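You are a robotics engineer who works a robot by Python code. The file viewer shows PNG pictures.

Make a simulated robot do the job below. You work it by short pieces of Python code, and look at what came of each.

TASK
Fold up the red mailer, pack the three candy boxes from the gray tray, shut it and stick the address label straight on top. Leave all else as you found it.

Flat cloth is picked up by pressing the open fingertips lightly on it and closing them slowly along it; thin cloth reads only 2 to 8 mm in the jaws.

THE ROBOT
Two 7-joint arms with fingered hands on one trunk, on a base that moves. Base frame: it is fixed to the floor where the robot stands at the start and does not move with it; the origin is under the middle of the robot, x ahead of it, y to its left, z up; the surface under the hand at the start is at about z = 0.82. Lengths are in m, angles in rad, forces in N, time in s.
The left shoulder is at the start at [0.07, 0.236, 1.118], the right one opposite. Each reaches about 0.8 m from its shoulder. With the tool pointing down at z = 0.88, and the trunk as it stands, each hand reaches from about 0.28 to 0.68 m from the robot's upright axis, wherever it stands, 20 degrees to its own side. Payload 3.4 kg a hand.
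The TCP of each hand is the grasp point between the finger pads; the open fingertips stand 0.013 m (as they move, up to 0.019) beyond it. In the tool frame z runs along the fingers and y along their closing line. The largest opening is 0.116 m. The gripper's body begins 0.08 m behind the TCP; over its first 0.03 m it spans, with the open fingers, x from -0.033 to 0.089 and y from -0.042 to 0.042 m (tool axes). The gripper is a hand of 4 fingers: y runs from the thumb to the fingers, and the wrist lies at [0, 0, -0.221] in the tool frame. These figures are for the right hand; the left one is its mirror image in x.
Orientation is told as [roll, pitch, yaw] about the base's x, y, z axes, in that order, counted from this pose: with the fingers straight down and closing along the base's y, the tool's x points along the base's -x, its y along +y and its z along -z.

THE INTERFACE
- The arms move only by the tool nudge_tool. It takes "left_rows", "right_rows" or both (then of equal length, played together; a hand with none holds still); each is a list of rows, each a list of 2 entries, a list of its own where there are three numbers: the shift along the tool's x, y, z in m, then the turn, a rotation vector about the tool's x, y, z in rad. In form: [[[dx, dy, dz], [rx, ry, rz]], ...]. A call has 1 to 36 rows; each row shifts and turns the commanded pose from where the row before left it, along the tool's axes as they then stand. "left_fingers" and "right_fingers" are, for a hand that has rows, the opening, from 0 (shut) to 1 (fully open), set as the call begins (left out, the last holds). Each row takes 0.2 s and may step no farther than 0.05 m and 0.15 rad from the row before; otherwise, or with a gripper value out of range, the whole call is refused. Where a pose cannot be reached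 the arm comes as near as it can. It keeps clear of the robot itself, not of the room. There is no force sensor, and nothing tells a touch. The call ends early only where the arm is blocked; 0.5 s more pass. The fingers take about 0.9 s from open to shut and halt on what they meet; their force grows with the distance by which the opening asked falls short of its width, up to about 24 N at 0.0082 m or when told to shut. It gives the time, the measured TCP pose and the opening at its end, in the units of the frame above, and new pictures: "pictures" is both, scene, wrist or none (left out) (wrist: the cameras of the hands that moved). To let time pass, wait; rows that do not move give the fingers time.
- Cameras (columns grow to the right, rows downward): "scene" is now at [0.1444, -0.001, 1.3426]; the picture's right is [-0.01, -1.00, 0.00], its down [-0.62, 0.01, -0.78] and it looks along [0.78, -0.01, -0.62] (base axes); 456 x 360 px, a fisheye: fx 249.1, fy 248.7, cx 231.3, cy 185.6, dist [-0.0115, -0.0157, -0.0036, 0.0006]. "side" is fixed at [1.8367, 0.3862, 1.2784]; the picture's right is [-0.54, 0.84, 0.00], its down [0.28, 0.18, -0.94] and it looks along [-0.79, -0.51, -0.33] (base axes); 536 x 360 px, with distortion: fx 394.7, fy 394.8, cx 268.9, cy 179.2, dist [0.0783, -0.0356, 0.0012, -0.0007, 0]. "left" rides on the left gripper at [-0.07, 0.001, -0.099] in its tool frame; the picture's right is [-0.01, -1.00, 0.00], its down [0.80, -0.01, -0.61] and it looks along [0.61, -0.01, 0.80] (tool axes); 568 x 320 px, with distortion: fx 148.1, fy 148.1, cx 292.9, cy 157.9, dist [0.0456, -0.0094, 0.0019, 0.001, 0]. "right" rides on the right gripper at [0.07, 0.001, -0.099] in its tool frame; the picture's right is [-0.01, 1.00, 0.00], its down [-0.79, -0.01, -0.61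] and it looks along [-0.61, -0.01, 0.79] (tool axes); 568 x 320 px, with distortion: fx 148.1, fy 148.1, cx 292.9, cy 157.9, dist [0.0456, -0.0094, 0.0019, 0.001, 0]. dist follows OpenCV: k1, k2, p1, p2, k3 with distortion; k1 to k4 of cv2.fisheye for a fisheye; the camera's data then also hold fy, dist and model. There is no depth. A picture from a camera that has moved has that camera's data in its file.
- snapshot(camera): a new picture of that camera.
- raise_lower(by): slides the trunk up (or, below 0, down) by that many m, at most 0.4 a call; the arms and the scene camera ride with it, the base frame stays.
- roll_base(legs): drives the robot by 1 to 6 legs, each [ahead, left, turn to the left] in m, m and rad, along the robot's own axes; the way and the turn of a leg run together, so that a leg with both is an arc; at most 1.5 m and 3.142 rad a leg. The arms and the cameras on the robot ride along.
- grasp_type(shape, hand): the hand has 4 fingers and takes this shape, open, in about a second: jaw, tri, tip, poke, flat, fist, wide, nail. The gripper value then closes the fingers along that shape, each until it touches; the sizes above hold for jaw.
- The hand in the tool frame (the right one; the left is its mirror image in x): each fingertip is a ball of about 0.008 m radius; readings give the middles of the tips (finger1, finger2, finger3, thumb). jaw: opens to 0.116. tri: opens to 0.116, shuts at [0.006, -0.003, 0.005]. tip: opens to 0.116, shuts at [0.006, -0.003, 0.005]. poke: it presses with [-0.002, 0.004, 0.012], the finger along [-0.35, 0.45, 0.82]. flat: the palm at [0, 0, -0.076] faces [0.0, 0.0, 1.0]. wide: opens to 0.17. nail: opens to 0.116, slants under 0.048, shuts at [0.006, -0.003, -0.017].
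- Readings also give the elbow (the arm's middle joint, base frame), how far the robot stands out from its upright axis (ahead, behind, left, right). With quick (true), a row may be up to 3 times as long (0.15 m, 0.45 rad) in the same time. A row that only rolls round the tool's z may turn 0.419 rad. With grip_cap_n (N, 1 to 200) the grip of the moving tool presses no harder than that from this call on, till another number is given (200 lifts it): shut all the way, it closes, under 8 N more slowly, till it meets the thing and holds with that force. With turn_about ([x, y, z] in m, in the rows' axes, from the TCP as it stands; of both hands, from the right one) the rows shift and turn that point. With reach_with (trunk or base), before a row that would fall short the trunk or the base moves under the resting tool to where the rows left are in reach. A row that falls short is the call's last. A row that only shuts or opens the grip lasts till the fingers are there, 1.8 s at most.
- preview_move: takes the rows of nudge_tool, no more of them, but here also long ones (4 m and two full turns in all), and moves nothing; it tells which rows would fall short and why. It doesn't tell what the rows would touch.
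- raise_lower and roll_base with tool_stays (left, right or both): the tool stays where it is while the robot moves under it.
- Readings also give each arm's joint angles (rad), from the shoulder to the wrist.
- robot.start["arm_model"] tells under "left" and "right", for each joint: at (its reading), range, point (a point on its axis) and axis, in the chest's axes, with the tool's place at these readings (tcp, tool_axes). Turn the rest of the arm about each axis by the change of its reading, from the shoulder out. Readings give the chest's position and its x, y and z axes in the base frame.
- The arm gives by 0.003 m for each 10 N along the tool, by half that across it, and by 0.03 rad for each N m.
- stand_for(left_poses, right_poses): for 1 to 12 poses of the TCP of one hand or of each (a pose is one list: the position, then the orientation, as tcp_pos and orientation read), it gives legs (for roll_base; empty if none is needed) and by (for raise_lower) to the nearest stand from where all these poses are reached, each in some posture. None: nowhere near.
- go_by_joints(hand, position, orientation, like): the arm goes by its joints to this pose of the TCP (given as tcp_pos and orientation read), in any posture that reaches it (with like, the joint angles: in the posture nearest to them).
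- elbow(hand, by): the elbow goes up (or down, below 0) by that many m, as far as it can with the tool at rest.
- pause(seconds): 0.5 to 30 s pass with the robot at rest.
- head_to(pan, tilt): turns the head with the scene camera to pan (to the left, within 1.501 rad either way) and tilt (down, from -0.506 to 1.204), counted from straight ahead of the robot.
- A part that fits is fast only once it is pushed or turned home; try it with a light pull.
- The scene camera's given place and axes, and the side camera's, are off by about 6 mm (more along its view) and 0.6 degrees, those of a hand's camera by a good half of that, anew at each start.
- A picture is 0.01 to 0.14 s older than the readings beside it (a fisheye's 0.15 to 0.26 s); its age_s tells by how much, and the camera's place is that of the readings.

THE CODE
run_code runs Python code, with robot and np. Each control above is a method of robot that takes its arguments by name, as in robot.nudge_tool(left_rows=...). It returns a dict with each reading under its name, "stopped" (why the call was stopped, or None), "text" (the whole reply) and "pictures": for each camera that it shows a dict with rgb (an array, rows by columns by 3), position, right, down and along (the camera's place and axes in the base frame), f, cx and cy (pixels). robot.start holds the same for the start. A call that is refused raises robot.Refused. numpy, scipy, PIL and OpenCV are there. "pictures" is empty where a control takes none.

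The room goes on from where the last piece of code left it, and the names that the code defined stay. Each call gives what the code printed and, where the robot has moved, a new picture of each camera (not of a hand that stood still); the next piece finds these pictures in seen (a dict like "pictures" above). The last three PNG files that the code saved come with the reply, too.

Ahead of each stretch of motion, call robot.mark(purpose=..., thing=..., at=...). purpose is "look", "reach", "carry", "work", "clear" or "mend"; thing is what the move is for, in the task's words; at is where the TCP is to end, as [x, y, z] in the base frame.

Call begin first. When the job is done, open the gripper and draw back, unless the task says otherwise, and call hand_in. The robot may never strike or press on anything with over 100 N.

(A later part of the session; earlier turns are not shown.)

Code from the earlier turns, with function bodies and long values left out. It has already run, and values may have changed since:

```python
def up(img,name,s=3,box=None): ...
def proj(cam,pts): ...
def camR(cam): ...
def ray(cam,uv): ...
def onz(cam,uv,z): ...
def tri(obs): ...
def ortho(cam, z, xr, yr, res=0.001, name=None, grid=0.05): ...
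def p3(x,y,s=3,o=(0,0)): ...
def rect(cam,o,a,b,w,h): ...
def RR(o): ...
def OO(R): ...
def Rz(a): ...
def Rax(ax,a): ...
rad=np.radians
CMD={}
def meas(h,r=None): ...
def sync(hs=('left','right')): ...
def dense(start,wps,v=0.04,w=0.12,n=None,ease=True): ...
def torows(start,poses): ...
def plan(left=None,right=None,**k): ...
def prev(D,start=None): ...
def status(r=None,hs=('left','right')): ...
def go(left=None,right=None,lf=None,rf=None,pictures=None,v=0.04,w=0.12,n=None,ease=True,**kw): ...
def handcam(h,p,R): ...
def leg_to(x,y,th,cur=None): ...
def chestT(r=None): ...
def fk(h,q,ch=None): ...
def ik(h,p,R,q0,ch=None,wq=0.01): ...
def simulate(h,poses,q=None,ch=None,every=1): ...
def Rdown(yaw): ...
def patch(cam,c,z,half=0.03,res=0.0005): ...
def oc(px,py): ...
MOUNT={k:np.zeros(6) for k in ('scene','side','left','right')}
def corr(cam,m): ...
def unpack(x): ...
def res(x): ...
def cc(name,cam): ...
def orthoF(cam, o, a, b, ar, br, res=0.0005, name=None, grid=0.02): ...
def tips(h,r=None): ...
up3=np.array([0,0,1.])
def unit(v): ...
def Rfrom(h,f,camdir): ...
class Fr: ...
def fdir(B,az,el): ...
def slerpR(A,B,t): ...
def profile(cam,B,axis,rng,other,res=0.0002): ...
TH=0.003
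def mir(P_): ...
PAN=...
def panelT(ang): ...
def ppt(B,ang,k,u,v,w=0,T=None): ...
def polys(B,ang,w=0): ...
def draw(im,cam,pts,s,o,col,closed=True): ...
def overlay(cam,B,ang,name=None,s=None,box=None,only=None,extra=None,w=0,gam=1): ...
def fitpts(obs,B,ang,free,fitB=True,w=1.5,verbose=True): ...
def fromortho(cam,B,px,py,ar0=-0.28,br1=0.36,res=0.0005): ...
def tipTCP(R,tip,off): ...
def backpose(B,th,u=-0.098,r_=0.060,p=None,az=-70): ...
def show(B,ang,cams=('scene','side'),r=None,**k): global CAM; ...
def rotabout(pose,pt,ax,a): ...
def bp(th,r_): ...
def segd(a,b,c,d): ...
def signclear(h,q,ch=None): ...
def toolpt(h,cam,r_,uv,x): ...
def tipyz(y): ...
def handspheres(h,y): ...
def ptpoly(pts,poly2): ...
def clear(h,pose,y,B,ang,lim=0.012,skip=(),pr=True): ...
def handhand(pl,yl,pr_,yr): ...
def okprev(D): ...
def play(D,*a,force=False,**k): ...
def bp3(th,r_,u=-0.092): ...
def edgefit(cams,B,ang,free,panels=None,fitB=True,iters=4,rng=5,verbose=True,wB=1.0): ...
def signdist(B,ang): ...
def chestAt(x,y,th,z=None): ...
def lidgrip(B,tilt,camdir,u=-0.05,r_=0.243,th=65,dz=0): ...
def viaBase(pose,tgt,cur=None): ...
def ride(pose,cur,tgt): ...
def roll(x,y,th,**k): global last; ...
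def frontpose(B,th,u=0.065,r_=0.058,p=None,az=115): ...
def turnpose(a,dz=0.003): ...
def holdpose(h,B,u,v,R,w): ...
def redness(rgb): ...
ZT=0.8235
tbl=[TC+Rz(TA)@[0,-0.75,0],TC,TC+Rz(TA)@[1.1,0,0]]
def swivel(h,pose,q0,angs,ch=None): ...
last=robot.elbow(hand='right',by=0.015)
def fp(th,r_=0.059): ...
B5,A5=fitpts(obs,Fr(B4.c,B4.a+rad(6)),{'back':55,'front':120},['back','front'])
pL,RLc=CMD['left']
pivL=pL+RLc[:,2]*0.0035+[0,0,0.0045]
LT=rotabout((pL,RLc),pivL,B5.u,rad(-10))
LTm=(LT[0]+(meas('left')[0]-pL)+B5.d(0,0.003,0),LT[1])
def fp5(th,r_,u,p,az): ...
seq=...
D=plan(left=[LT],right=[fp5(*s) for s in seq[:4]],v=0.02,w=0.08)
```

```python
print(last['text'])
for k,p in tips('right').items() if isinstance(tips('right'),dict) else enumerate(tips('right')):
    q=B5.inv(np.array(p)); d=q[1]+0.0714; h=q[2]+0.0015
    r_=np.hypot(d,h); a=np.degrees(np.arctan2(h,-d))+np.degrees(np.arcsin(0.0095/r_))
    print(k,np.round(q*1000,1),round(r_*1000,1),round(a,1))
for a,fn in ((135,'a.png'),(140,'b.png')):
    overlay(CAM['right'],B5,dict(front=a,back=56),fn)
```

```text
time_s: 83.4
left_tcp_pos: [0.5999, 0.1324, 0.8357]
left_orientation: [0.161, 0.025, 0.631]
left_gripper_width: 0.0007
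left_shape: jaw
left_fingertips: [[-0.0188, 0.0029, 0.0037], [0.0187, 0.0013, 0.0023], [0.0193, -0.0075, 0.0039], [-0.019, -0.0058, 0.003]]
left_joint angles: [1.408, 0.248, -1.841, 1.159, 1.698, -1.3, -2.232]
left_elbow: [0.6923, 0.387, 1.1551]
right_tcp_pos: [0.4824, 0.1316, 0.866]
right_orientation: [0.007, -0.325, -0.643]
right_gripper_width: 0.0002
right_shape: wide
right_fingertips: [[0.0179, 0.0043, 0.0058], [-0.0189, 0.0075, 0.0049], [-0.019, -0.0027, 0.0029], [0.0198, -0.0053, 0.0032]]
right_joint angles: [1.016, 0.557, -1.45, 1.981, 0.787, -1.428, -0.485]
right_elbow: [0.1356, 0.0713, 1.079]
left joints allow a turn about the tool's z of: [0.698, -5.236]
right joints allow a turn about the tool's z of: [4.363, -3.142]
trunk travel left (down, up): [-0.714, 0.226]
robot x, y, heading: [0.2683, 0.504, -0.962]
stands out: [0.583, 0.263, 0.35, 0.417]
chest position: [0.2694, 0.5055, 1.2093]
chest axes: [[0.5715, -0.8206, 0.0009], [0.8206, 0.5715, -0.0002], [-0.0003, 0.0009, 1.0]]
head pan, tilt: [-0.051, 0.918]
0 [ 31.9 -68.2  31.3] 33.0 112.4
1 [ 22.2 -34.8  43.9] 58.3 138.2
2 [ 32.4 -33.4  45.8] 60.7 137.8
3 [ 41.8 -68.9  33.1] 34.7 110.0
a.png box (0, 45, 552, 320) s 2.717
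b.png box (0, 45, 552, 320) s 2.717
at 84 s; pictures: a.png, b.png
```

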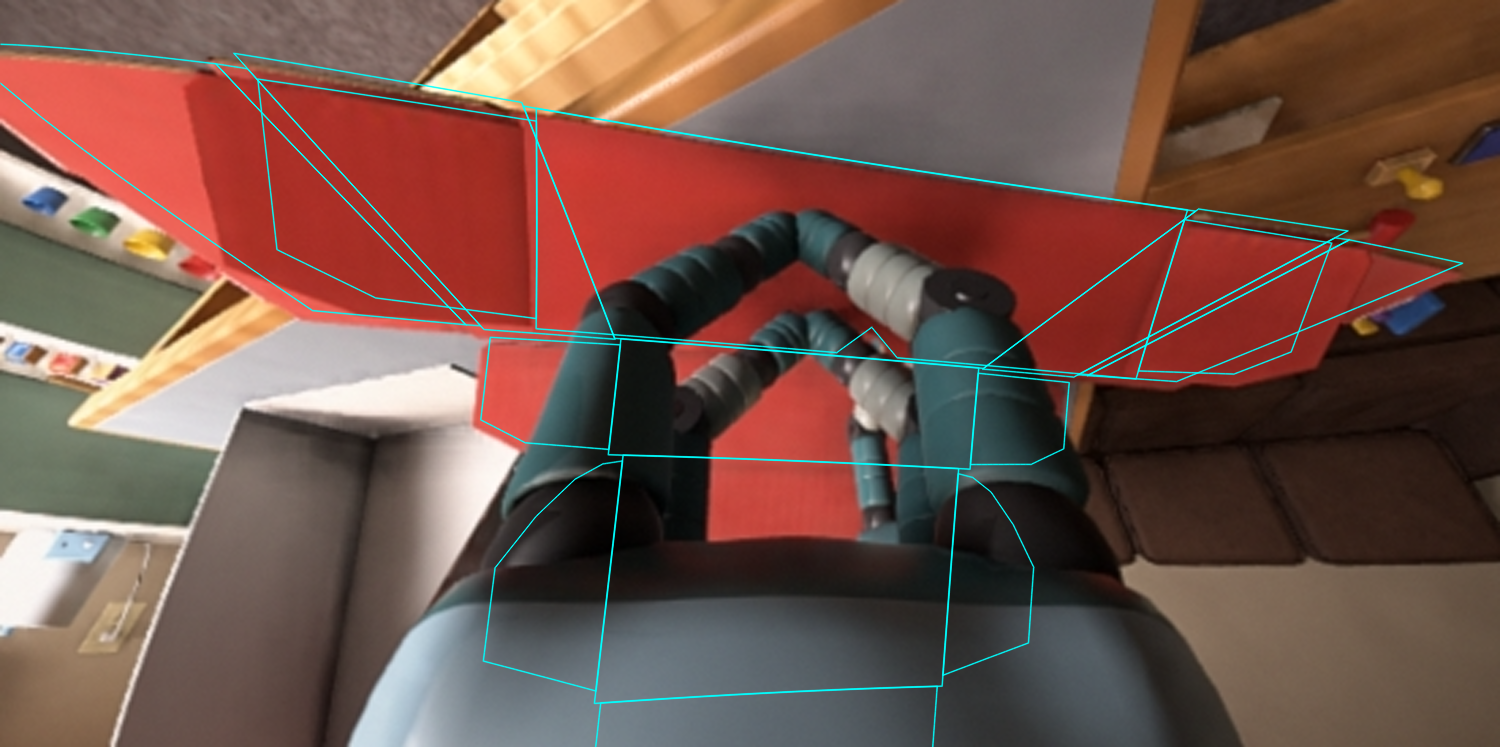

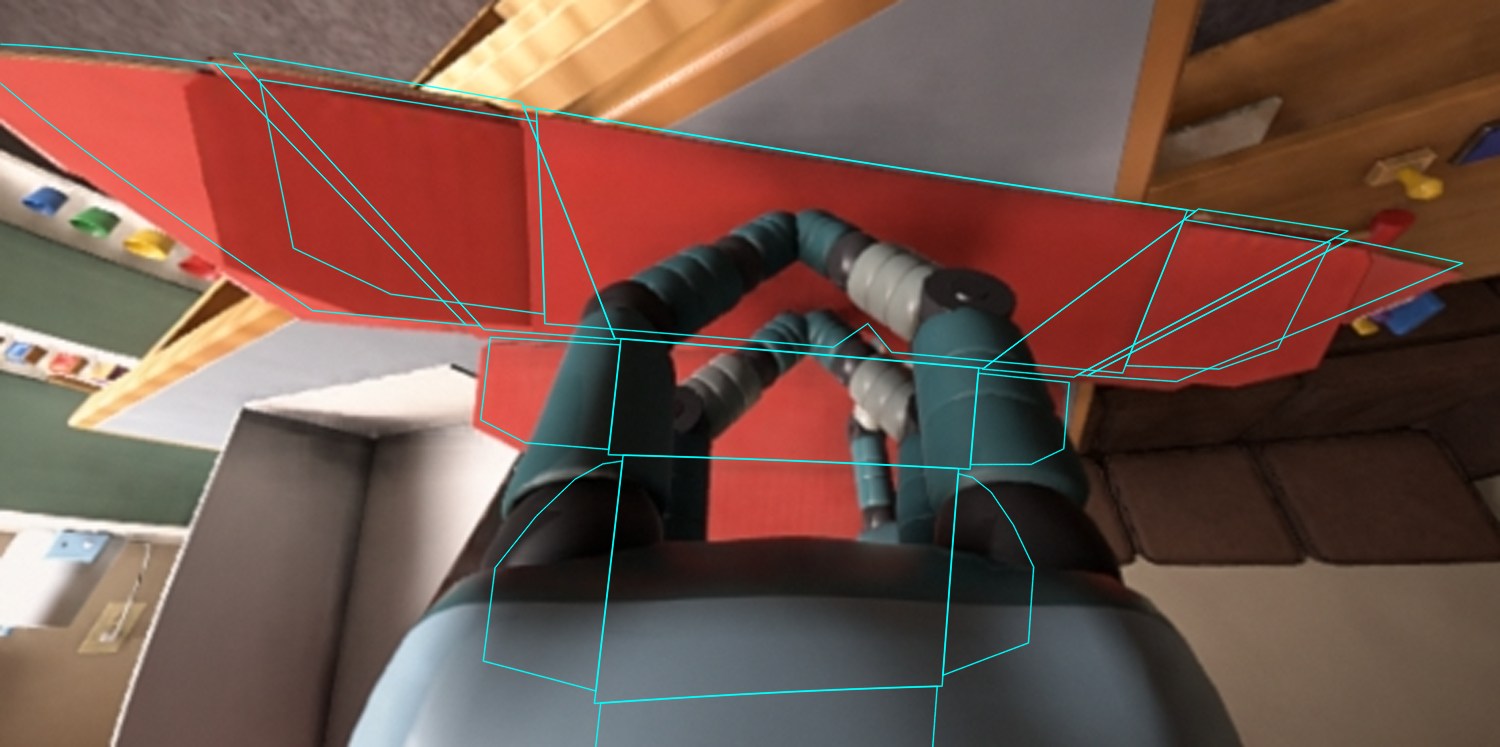

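```python
W=[fp5(125,.057,.04,-76,96),fp5(102,.062,.048,-82,92),fp5(90,.086,.054,-88,90)]
angs=[125,102,75]
for w_,a in zip(W,angs):
    print(B5.inv(w_[0]).round(3)); clear('right',w_,0.008,B5,dict(front=a,back=56)); print(handhand(CMD['left'],0.008,w_,0.008))
robot.mark(purpose='clear',thing='red mailer: let the front wall go',at=list(map(float,W[-1][0])))
D=plan(right=W,v=0.022,w=0.08)
print(len(D['right']))
r=play(D,pictures='both')
show(B5,dict(front=70,back=56),cams=('scene','side','right'))
```

```text
[ 0.043 -0.066  0.05 ]
   right front: tipb- -0, tipb+ 1, distb- 4, distb+ 6
(0.05, 'proxb+', 'distb+')
[ 0.05  -0.087  0.062]
   right front: tipb- -0, tipb+ 0, distb- 1, distb+ 2
(0.069, 'proxb+', 'distb+')
[ 0.055 -0.1    0.088]
   right 
(0.084, 'palm', 'distb+')
6
right [0.4367 0.152  0.9118] rpy [ 0.    -0.032 -0.828] err mm [ 2.3 -0.   0.5] rad [0.002 0.002 0.004] w 0.0002 q [1.059, 0.55, -1.306, 2.009, 1.134, -1.721, -0.34] elb [0.1468, 0.0623, 1.0921]
t 85.9 stopped None base [0.2683, 0.5039, -0.964] chest [0.271, 0.503, 1.2103]
a.png box (115, 80, 333, 266) s 5.376
b.png box (324, 98, 497, 232) s 7.463
c.png box (134, 112, 537, 320) s 3.722
at 86 s; pictures: scene, right, side, a.png, b.png, c.png
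```

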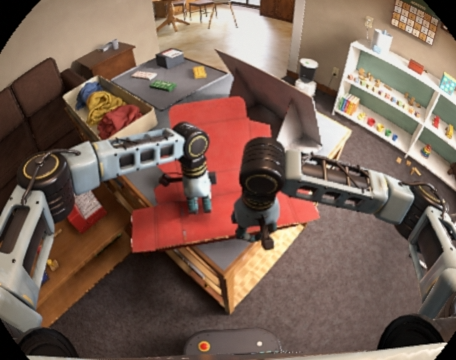

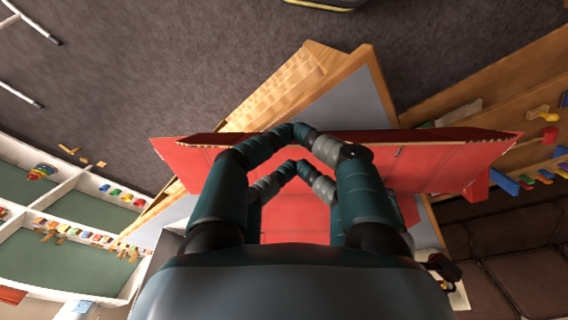

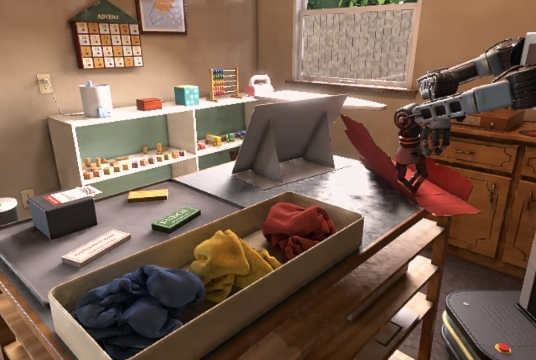

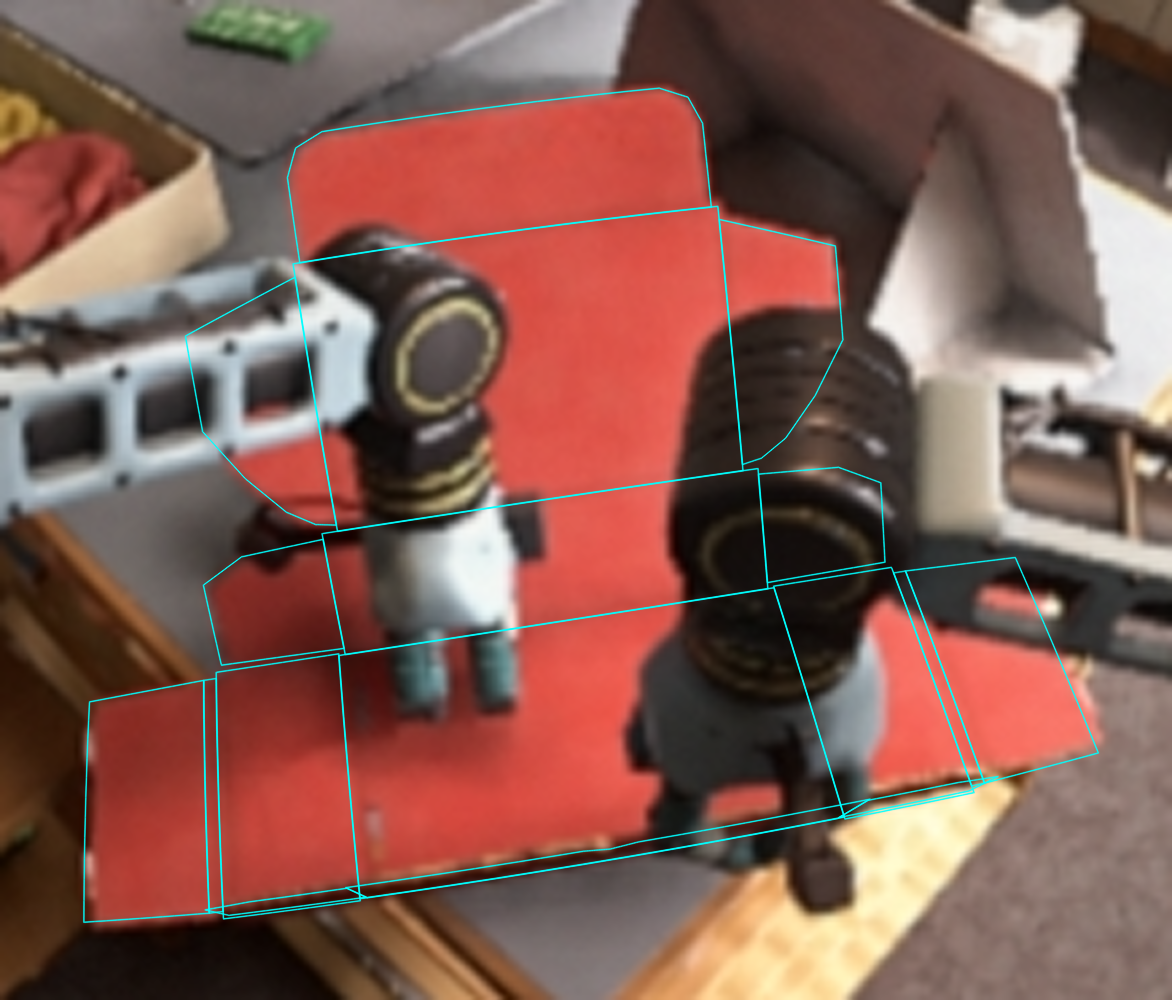

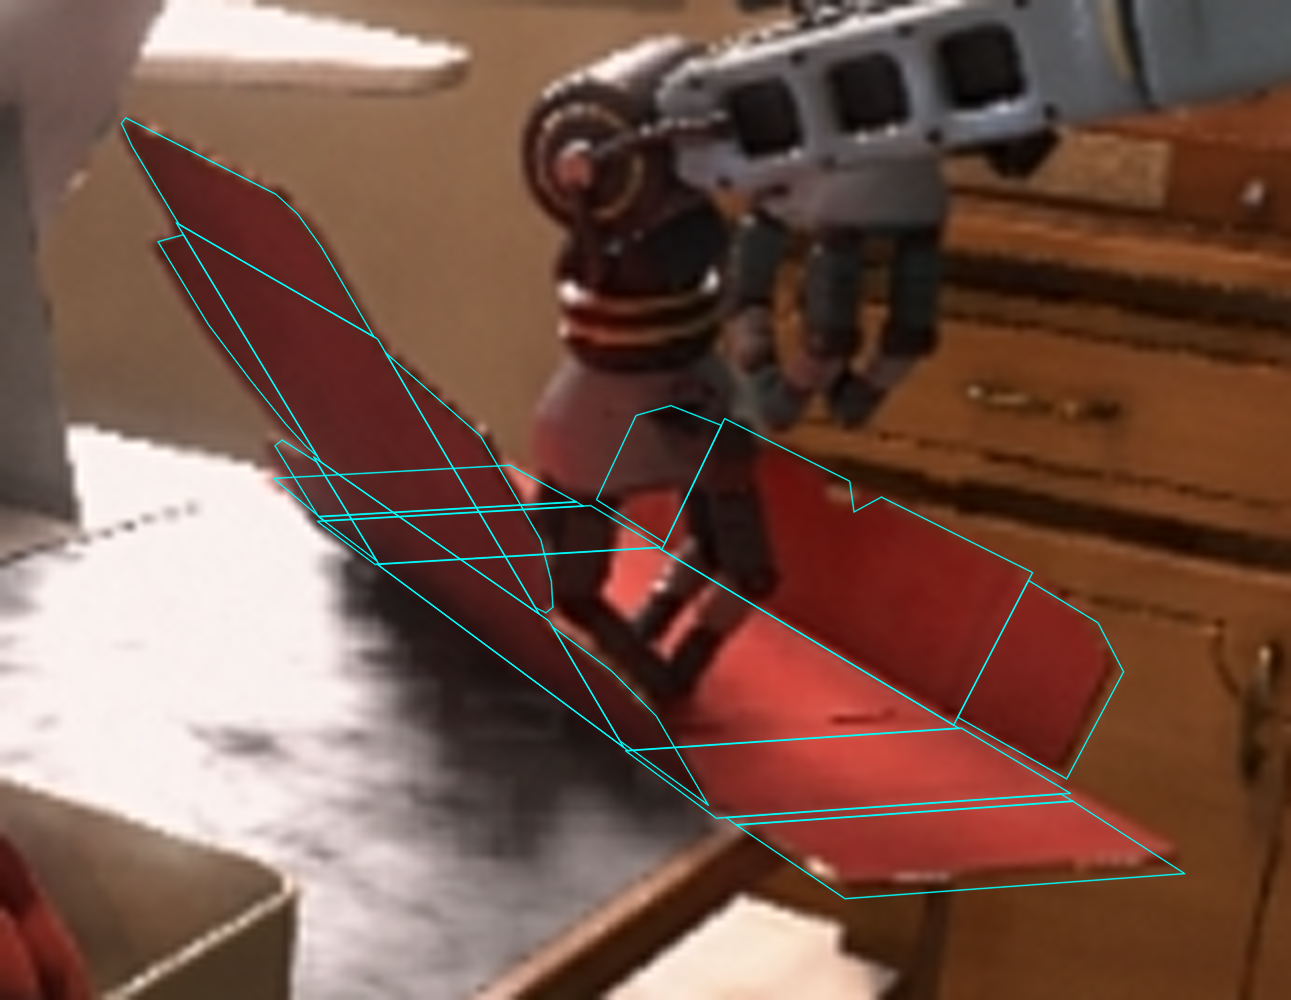

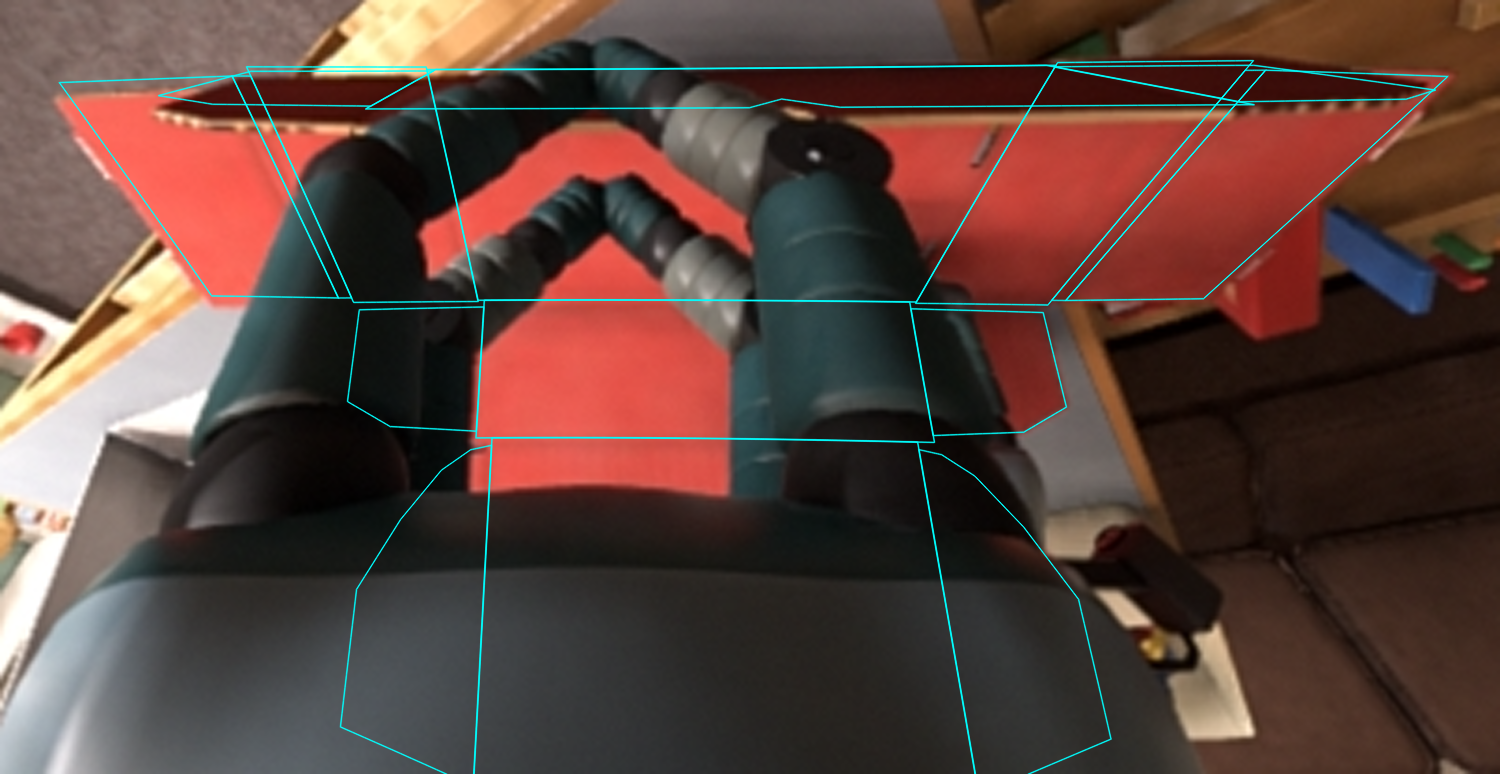

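```python
CAM['left']=cc('left',robot.snapshot(camera='left')['pictures']['left'])
B6,A6=edgefit([CAM['scene'],CAM['right'],CAM['left']],B5,dict(front=75,back=56),['back','lid','oL','oR'],panels=['floor','back','lid','tuck','dL','dR','eBL','eBR','oL','oR','iL','iR','sL','sR'])
for nm,fn in (('right','a.png'),('left','b.png'),('scene','c.png')): overlay(CAM[nm],B6,A6,fn,extra=[tbl])
print({k:(v[0],v[1],v[2],np.array(v[3]).round(1).tolist()) for k,v in PAN.items()})
```

```text
c [0.5379 0.1085 0.8235] a -135.92 {'back': 61.7, 'lid': -4.3, 'oL': 3.3, 'oR': -1.0} n [156, 140, 10] med 0.65
a.png box (133, 111, 540, 320) s 3.686
b.png box (0, 0, 568, 320) s 2.641
c.png box (117, 79, 335, 266) s 5.348
{'floor': (None, None, None, [[-119.1, -71.4], [119.1, -71.4], [119.1, 71.4], [-119.1, 71.4]]), 'back': ('floor', (0, 71.4), (1, 0), [[-115.6, 71.4], [115.6, 71.4], [115.6, 139.6], [-115.6, 139.6]]), 'front': ('floor', (0, -71.4), (-1, 0), [[-115.6, -71.4], [115.6, -71.4], [115.6, -140.0], [12.0, -140.0], [0.0, -129.0], [-12.0, -140.0], [-115.6, -140.0]]), 'lid': ('back', (0, 139.6), (1, 0), [[-107.4, 139.6], [107.4, 139.6], [107.4, 279.8], [-107.4, 279.8]]), 'tuck': ('lid', (0, 279.8), (1, 0), [[-104.0, 279.8], [104.0, 279.8], [104.0, 323.0], [98.0, 337.0], [84.0, 343.0], [-84.0, 343.0], [-98.0, 337.0], [-104.0, 323.0]]), 'eBR': ('back', (115.6, 0), (0, -1), [[115.6, 75.0], [183.5, 76.0], [183.5, 122.0], [160.0, 134.0], [115.6, 136.5]]), 'eFR': ('front', (115.6, 0), (0, -1), [[115.6, -75.0], [183.5, -76.0], [183.5, -122.0], [160.0, -134.0], [115.6, -136.5]]), 'dR': ('lid', (107.4, 0), (0, -1), [[107.4, 143.0], [118.0, 145.0], [132.0, 154.0], [150.0, 175.0], [167.5, 203.0], [167.5, 253.0], [107.4, 273.0]]), 'oR': ('floor', (119.1, 0), (0, -1), [[119.1, -72.5], [187.5, -72.5], [187.5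, 72.5], [119.1, 72.5]]), 'sR': ('oR', (187.5, 0), (0, -1), [[187.5, -68.5], [194.6, -68.5], [194.6, 68.5], [187.5, 68.5]]), 'iR': ('sR', (194.6, 0), (0, -1), [[194.6, -68.5], [261.0, -65.5], [261.0, 65.5], [194.6, 68.5]]), 'eBL': ('back', (-115.6, 0), (0, 1), [[-115.6, 75.0], [-183.5, 76.0], [-183.5, 122.0], [-160.0, 134.0], [-115.6, 136.5]]), 'eFL': ('front', (-115.6, 0), (0, 1), [[-115.6, -75.0], [-183.5, -76.0], [-183.5, -122.0], [-160.0, -134.0], [-115.6, -136.5]]), 'dL': ('lid', (-107.4, 0), (0, 1), [[-107.4, 143.0], [-118.0, 145.0], [-132.0, 154.0], [-150.0, 175.0], [-167.5, 203.0], [-167.5, 253.0], [-107.4, 273.0]]), 'oL': ('floor', (-119.1, 0), (0, 1), [[-119.1, -72.5], [-187.5, -72.5], [-187.5, 72.5], [-119.1, 72.5]]), 'sL': ('oL', (-187.5, 0), (0, 1), [[-187.5, -68.5], [-194.6, -68.5], [-194.6, 68.5], [-187.5, 68.5]]), 'iL': ('sL', (-194.6, 0), (0, 1), [[-194.6, -68.5], [-261.0, -65.5], [-261.0, 65.5], [-194.6, 68.5]])}
at 86 s; pictures: a.png, b.png, c.png
```

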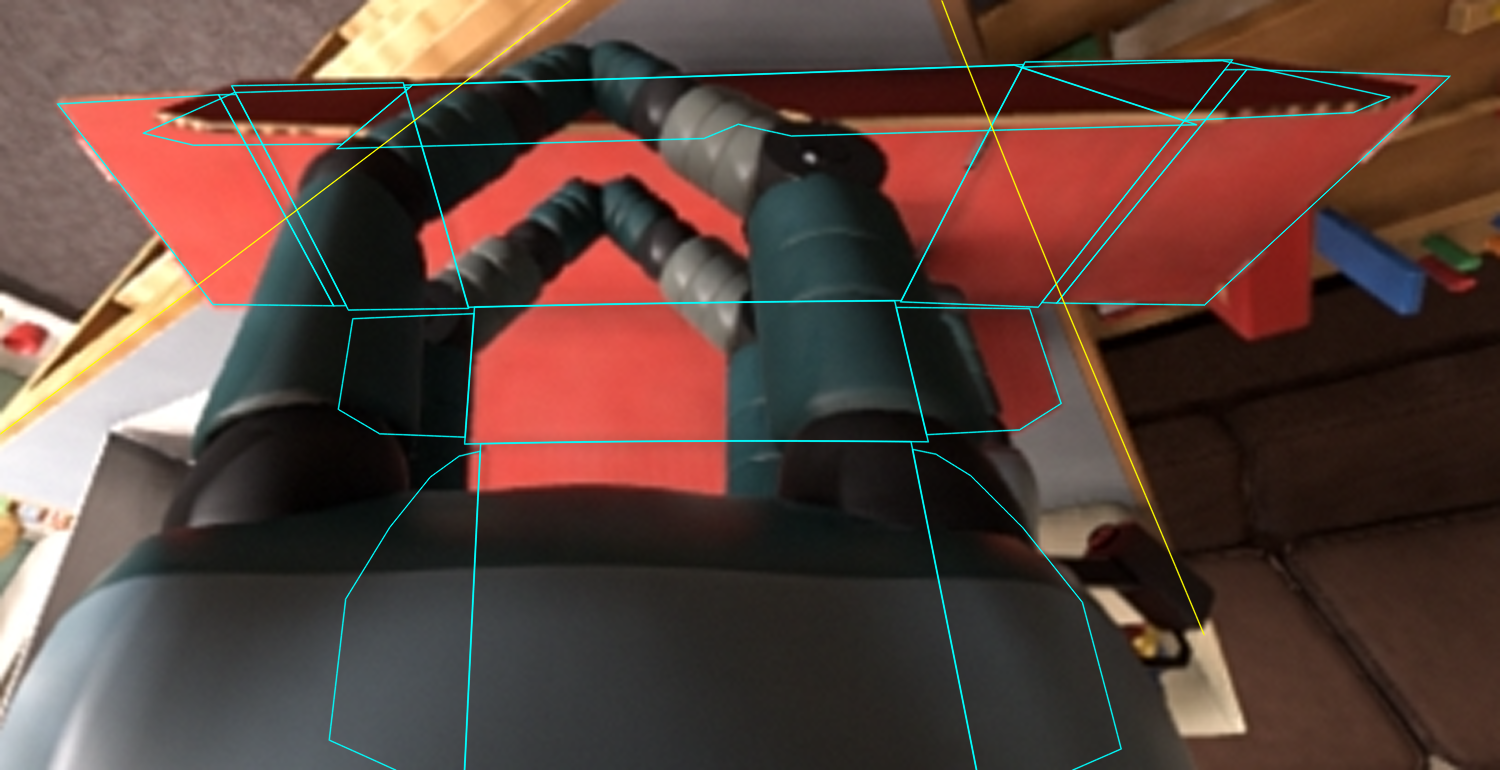

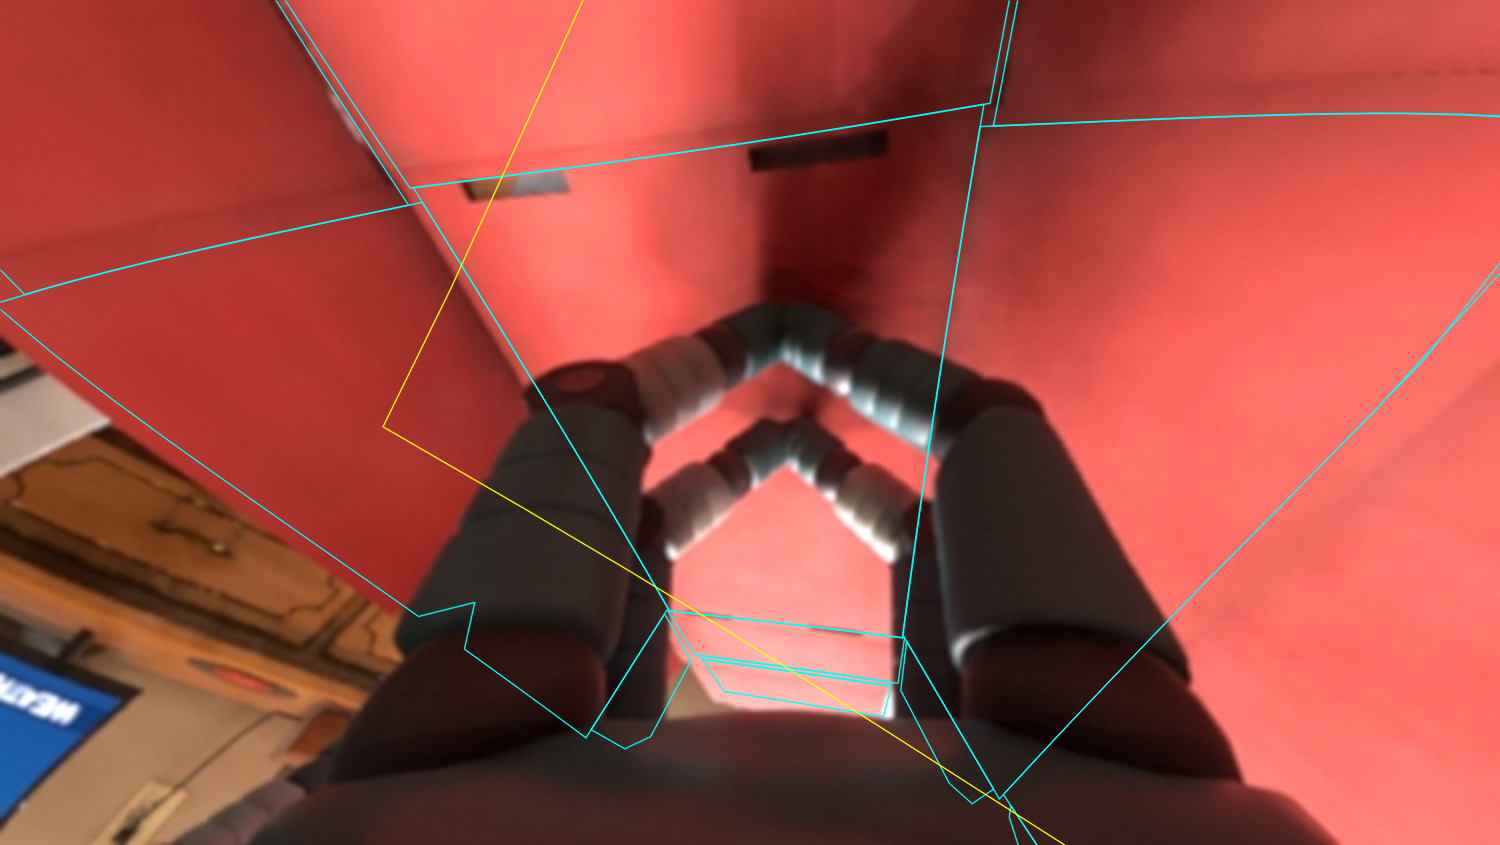

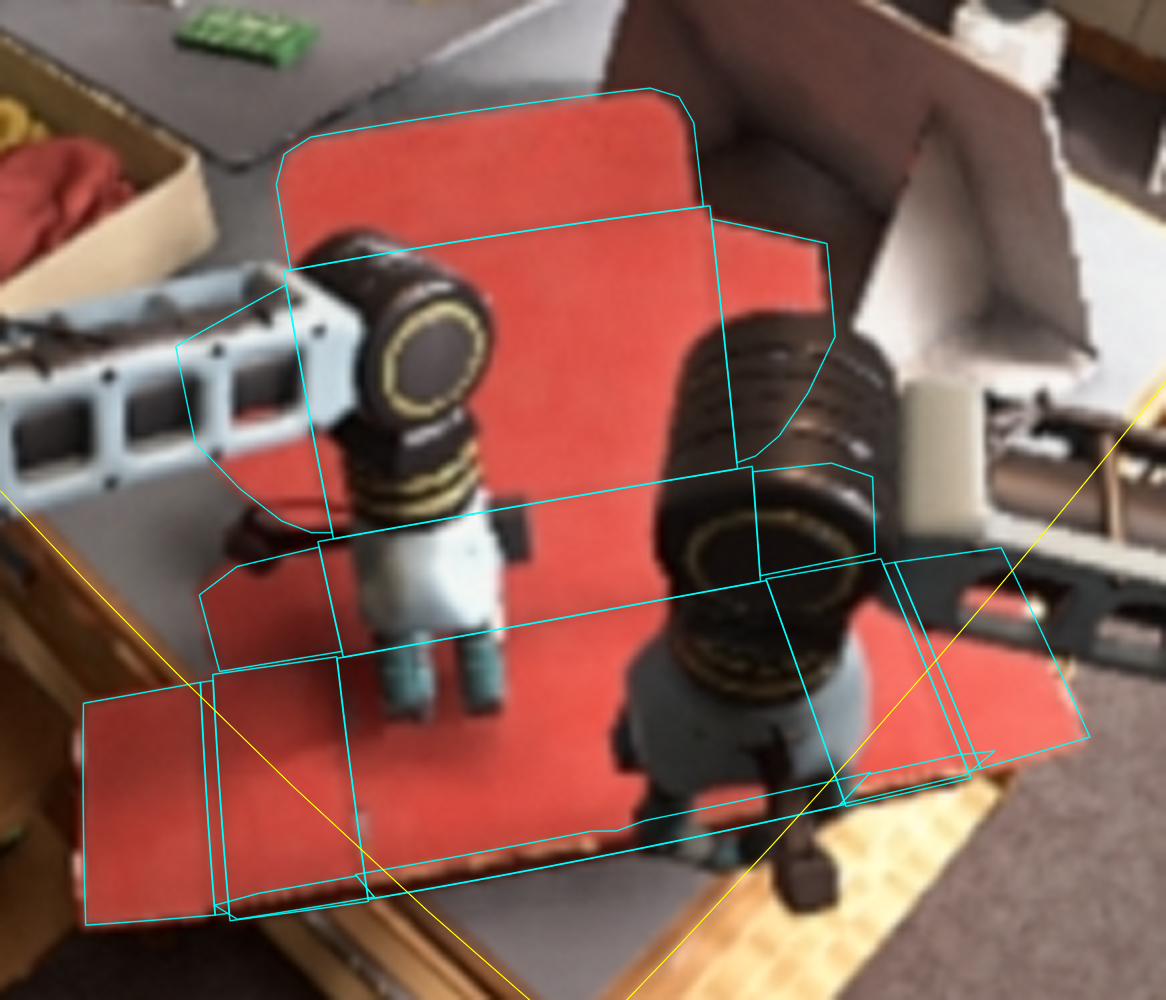

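```python
print(MOUNT)
L=CAM['left']; Rr=CAM['right']; S=CAM['scene']
for q in [(749,150),(886,130),(889,152),(754,173),(460,181),(565,172),(571,192),(471,202),(683,613),(732,618),(810,626),(862,633)]:
    print(q,(B5.inv(onz(L,p3(*q,2.641,(0,0)),ZT))*1000).round(1))
for q in [(58,102),(972,167),(997,130),(215,305),(1205,305),(1450,76)]:
    print('R',q,(B5.inv(onz(Rr,p3(*q,3.686,(133,111)),ZT))*1000).round(1))
B6,A6=edgefit([S],B5,dict(front=75,back=56),['back','lid'],panels=['lid','tuck','dR','oL','iL','iR'],rng=2)
for nm,fn in (('right','a.png'),('left','b.png'),('scene','c.png')): overlay(CAM[nm],B6,A6,fn,extra=[tbl])
```

```text
{'scene': array([ 0.00399125, -0.00189424,  0.00418968, -0.00108647, -0.00323678,
        0.00791898]), 'side': array([-0.00070805,  0.00263282,  0.00213913, -0.00661467,  0.00764267,
        0.00454791]), 'left': array([-0.00121409,  0.00274715,  0.00616459, -0.00720435,  0.00226219,
       -0.00162553]), 'right': array([ 0.00086542, -0.00045246, -0.00518886, -0.00216068, -0.00257113,
       -0.00317222])}
(749, 150) [[-110.6   21.4    0. ]]
(886, 130) [[-111.3   51.2    0. ]]
(889, 152) [[-107.4   52.1    0. ]]
(754, 173) [[-106.1   22.     0. ]]
(460, 181) [[-109.7  -56.4    0. ]]
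(565, 172) [[-109.7  -25.8    0. ]]
(571, 192) [[-105.4  -26.3    0. ]]
(471, 202) [[-104.9  -56.4    0. ]]
(683, 613) [[126.5 -55.2   0. ]]
(732, 618) [[125.3 -22.8   0. ]]
(810, 626) [[122.8  25.2   0. ]]
(862, 633) [[122.8  54.9   0. ]]
R (58, 102) [[265.6 -58.7   0. ]]
R (972, 167) [[-110.4  -24.4    0. ]]
R (997, 130) [[-112.   -43.9    0. ]]
R (215, 305) [[261.5  71.1   0. ]]
R (1205, 305) [[-266.6   68.4    0. ]]
R (1450, 76) [[-262.   -67.6    0. ]]
c [0.5426 0.1102 0.8235] a -137.41 {'back': 44.4, 'lid': 20.1} n [50] med 0.23
a.png box (134, 114, 533, 320) s 3.759
b.png box (0, 14, 568, 320) s 2.641
c.png box (116, 81, 334, 264) s 5.464
at 86 s; pictures: a.png, b.png, c.png
```

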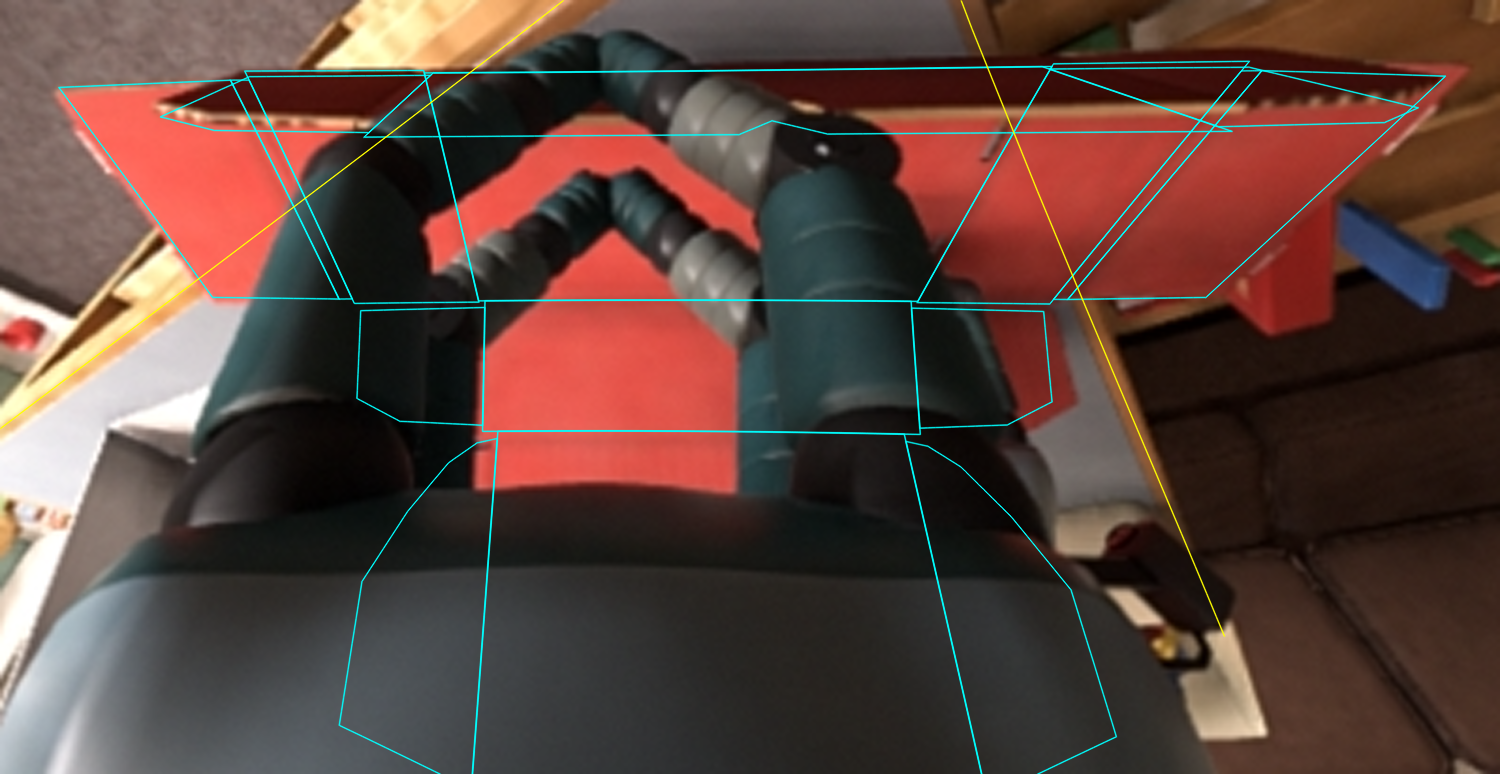

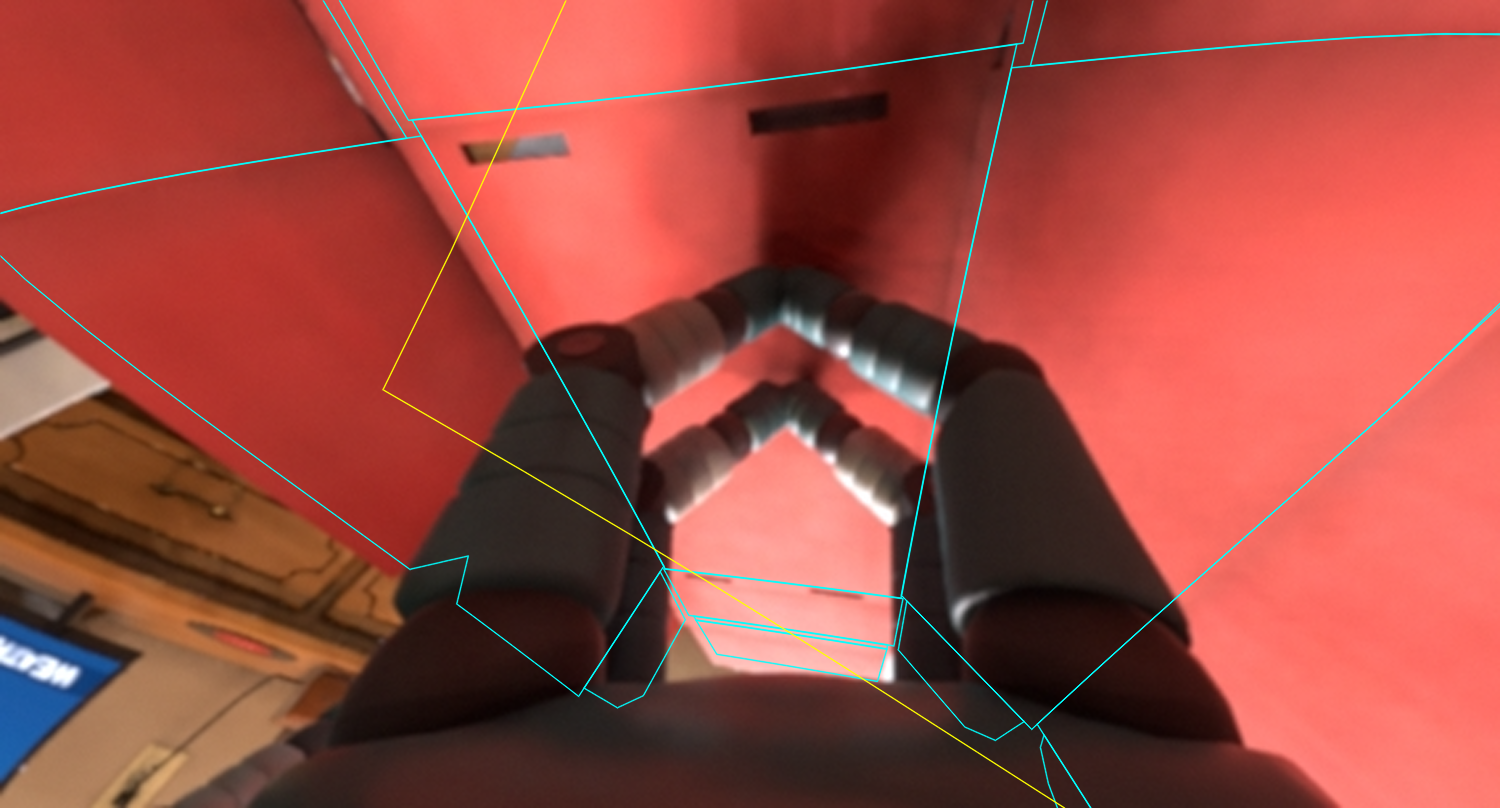

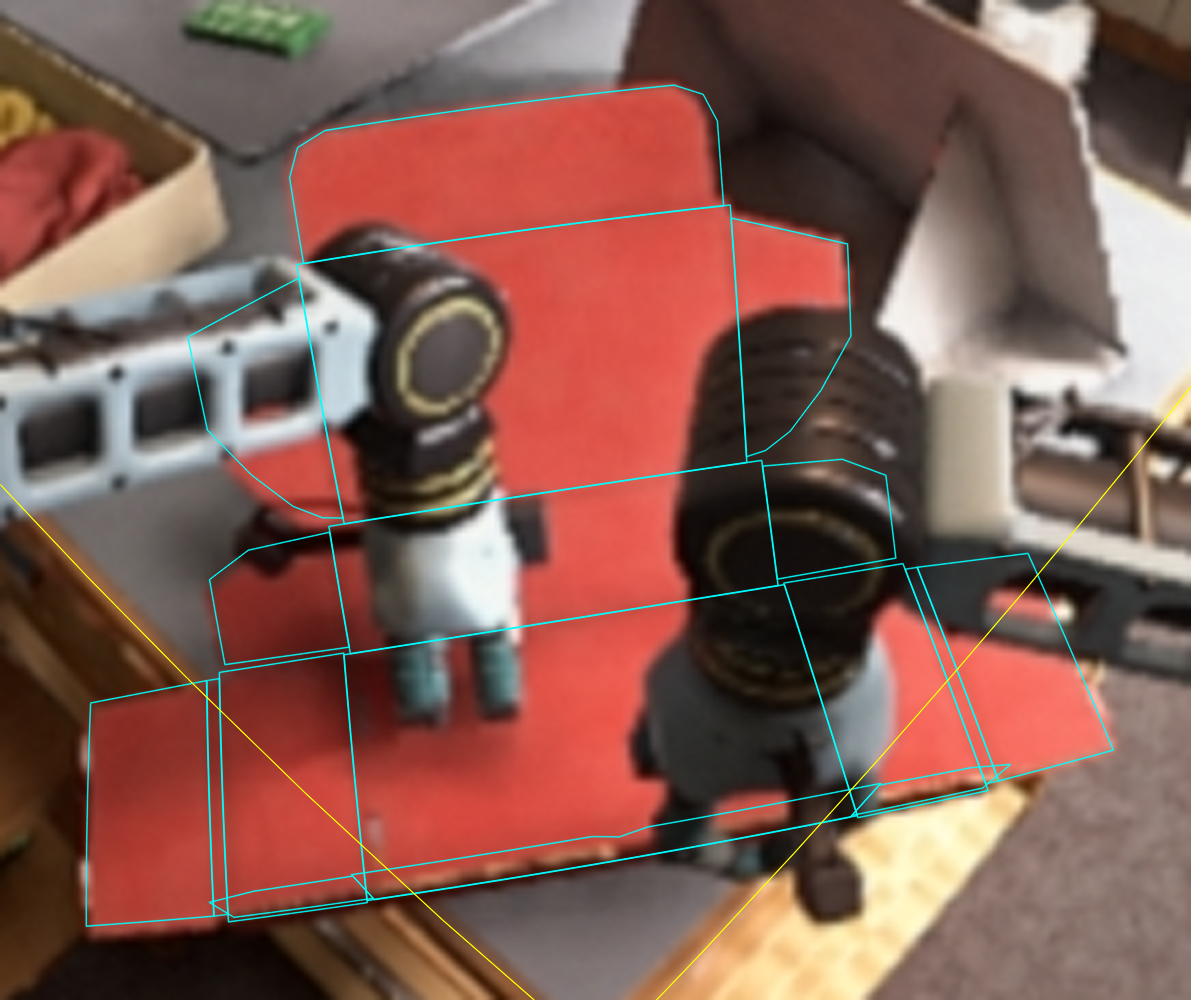

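```python
B6=Fr((0.5424,0.1142),rad(-137.0),ZT); A6=dict(front=73,back=57)
def Rend(h,B,side,pitch,yaw=0,cam='out'):
    """hand at the end `side` (-1 left,+1 right), pointing inward and down; yaw>0: fingers turn toward the front"""
    az=(0-yaw) if side<0 else (180+yaw)
    f=fdir(B,az,pitch)
    if cam=='out': c=fdir(B,az,pitch-90)
    elif cam=='front': c=fdir(B,az+(-90 if side<0 else 90),0)
    return Rfrom(h,f,c)
def uprow(h,R,y):   # offset of the middle between the two tips of the row away from the camera
    return np.array([-0.019 if h=='right' else 0.019,0,tipyz(y)])
def earpose(h,B,side,u,v,z,y,pitch=-45,yaw=0):
    R=Rend(h,B,side,pitch,yaw); return (B.p(side*u,v,z)-R@uprow(h,R,y),R)
def mind(h,pose,y,B,ang,k):
    sp=handspheres(h,y); C=pose[0]+np.array([s[1] for s in sp])@pose[1].T; rr=np.array([s[2] for s in sp]); T=panelT(ang); Cb=B.inv(C)
    loc=(Cb-T[k][1])@T[k][0]; d=ptpoly(loc,PAN[k][3])-rr-TH/2; i=np.argmin(d); return d[i],sp[i][0],loc[i]
def pushang(h,pose,y,B,ang,k,lo=-10,hi=150):
    """largest angle at which panel k still touches the hand (coming from above)"""
    for a in np.arange(hi,lo,-1.0):
        d,nm,loc=mind(h,pose,y,B,{**ang,k:a},k)
        if d<0: return a,nm,(loc*1000).round(0).tolist()
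    return None
E=[(0.215,0.026,0.046,0.093,10),(0.178,0.024,0.043,0.093,10),(0.176,0.0,0.043,0.093,10),(0.164,-0.002,0.043,0.093,0),(0.160,0.004,0.042,0.075,0),(0.152,0.005,0.042,0.052,0),(0.125,0.005,0.042,0.052,0),(0.105,0.005,0.042,0.052,0)]
for e in E:
    P=earpose('left',B6,-1,e[0],e[1],e[2],e[3],yaw=e[4])
    pf=pushang('left',P,e[3],B6,A6,'eFL'); pb=pushang('left',P,e[3],B6,A6,'eBL')
    print(e,pf,pb)
    clear('left',P,e[3],B6,{**A6,'eFL':pf[0]+1 if pf else 0,'eBL':pb[0]+1 if pb else 0},lim=0.01)
RH=Rfrom('right',-up3,-B6.v)
HR=lambda w:(B6.p(0.055,-0.003,w+0.013),RH)
clear('right',HR(0),0.05,B6,dict(front=90,back=90),lim=0.03)
PL0=earpose('left',B6,-1,0.225,0.026,0.06,0.093,yaw=10)
pl,Rl=CMD['left']
WL=[(pl+up3*0.03,Rl),(B6.p(-0.13,0.022,0.075),slerpR(Rl,PL0[1],0.45)),PL0]
WR=[(B6.p(0.057,-0.06,0.108),RH),(B6.p(0.056,-0.008,0.095),RH),HR(0.008)]
D=plan(left=WL,right=WR,v=0.035,w=0.12)
for a,b in zip(D['left'],D['right']):
    print(handhand(a,0.008,b,0.05)); clear('left',a,0.008,B6,A6); clear('right',b,0.05,B6,A6)
print(okprev(D))
```

```text
(0.215, 0.026, 0.046, 0.093, 10) None None
   left 
(0.178, 0.024, 0.043, 0.093, 10) None (np.float64(1.0), 'distb-', [-172.0, 138.0, -5.0])
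   left eBL: distb- 0, tipb- 5 | iL: tipc+ 8
(0.176, 0.0, 0.043, 0.093, 10) (np.float64(-3.0), 'tipb+', [-192.0, -120.0, -2.0]) (np.float64(28.0), 'distb-', [-178.0, 127.0, -9.0])
   left eBL: distb- 0, tipb- 6 | eFL: tipb+ 0, distb+ 3
(0.164, -0.002, 0.043, 0.093, 0) (np.float64(12.0), 'distb+', [-177.0, -131.0, -9.0]) (np.float64(30.0), 'distb-', [-188.0, 127.0, -8.0])
   left eBL: distb- 1, tipb- 9 | eFL: distb+ 1
(0.16, 0.004, 0.042, 0.075, 0) (np.float64(30.0), 'distb+', [-178.0, -125.0, -10.0]) (np.float64(36.0), 'distb-', [-181.0, 121.0, -11.0])
   left eBL: distb- 1, tipb- 3 | eFL: distb+ 0, tipb+ 2 | oL: tipc+ 7, tipc- 8 | sL: tipc+ 7 | iL: tipc+ 9
(0.152, 0.005, 0.042, 0.052, 0) (np.float64(55.0), 'tipb+', [-166.0, -106.0, -9.0]) (np.float64(55.0), 'tipb-', [-166.0, 100.0, -9.0])
   left eBL: tipb- 1, distb- 4 | eFL: tipb+ 0, distb+ 4 | oL: tipc+ 7, tipc- 7 | sL: tipc+ 9, tipc- 9
(0.125, 0.005, 0.042, 0.052, 0) (np.float64(90.0), 'tipb+', [-152.0, -106.0, -9.0]) (np.float64(90.0), 'tipb-', [-151.0, 100.0, -9.0])
   left eBL: tipb- 0, distb- 5 | eFL: tipb+ 0, distb+ 5 | oL: tipc+ 7, tipc- 7
(0.105, 0.005, 0.042, 0.052, 0) (np.float64(121.0), 'tipb+', [-152.0, -106.0, -9.0]) (np.float64(121.0), 'tipb-', [-152.0, 100.0, -9.0])
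   left eBL: tipb- 0, distb- 6 | eFL: tipb+ 1, distb+ 5 | oL: tipc+ 7, tipc- 7
   right floor: tipc+ 0, tipc- 0, tipb+ 0, tipb- 0 | front: cam 29 | lid: wrist 28 | tuck: wrist 23 | oR: tipc- 8, tipb- 8, distb- 11, distc- 11 | table: tipc+ 3, tipc- 3, tipb+ 3, tipb- 3
(0.058, 'proxb+', 'tipb+')
   left 
   right 
(0.048, 'proxb+', 'distb+')
   left 
   right 
(0.061, 'proxb+', 'distb+')
   left 
   right 
(0.089, 'tipb+', 'tipb+')
   left 
   right 
(0.111, 'tipb-', 'distb+')
   left 
   right 
(0.133, 'tipb-', 'distb+')
   left 
   right 
(0.156, 'tipb-', 'distb+')
   left 
   right 
(0.18, 'tipb-', 'distb+')
   left 
   right 
(0.193, 'tipb-', 'distb+')
   left 
   right floor: tipc+ 8, tipc- 8, tipb+ 8, tipb- 8 | table: tipc+ 11, tipc- 11, tipb+ 11, tipb- 11
True
at 86 s; pictures: scene, side
```

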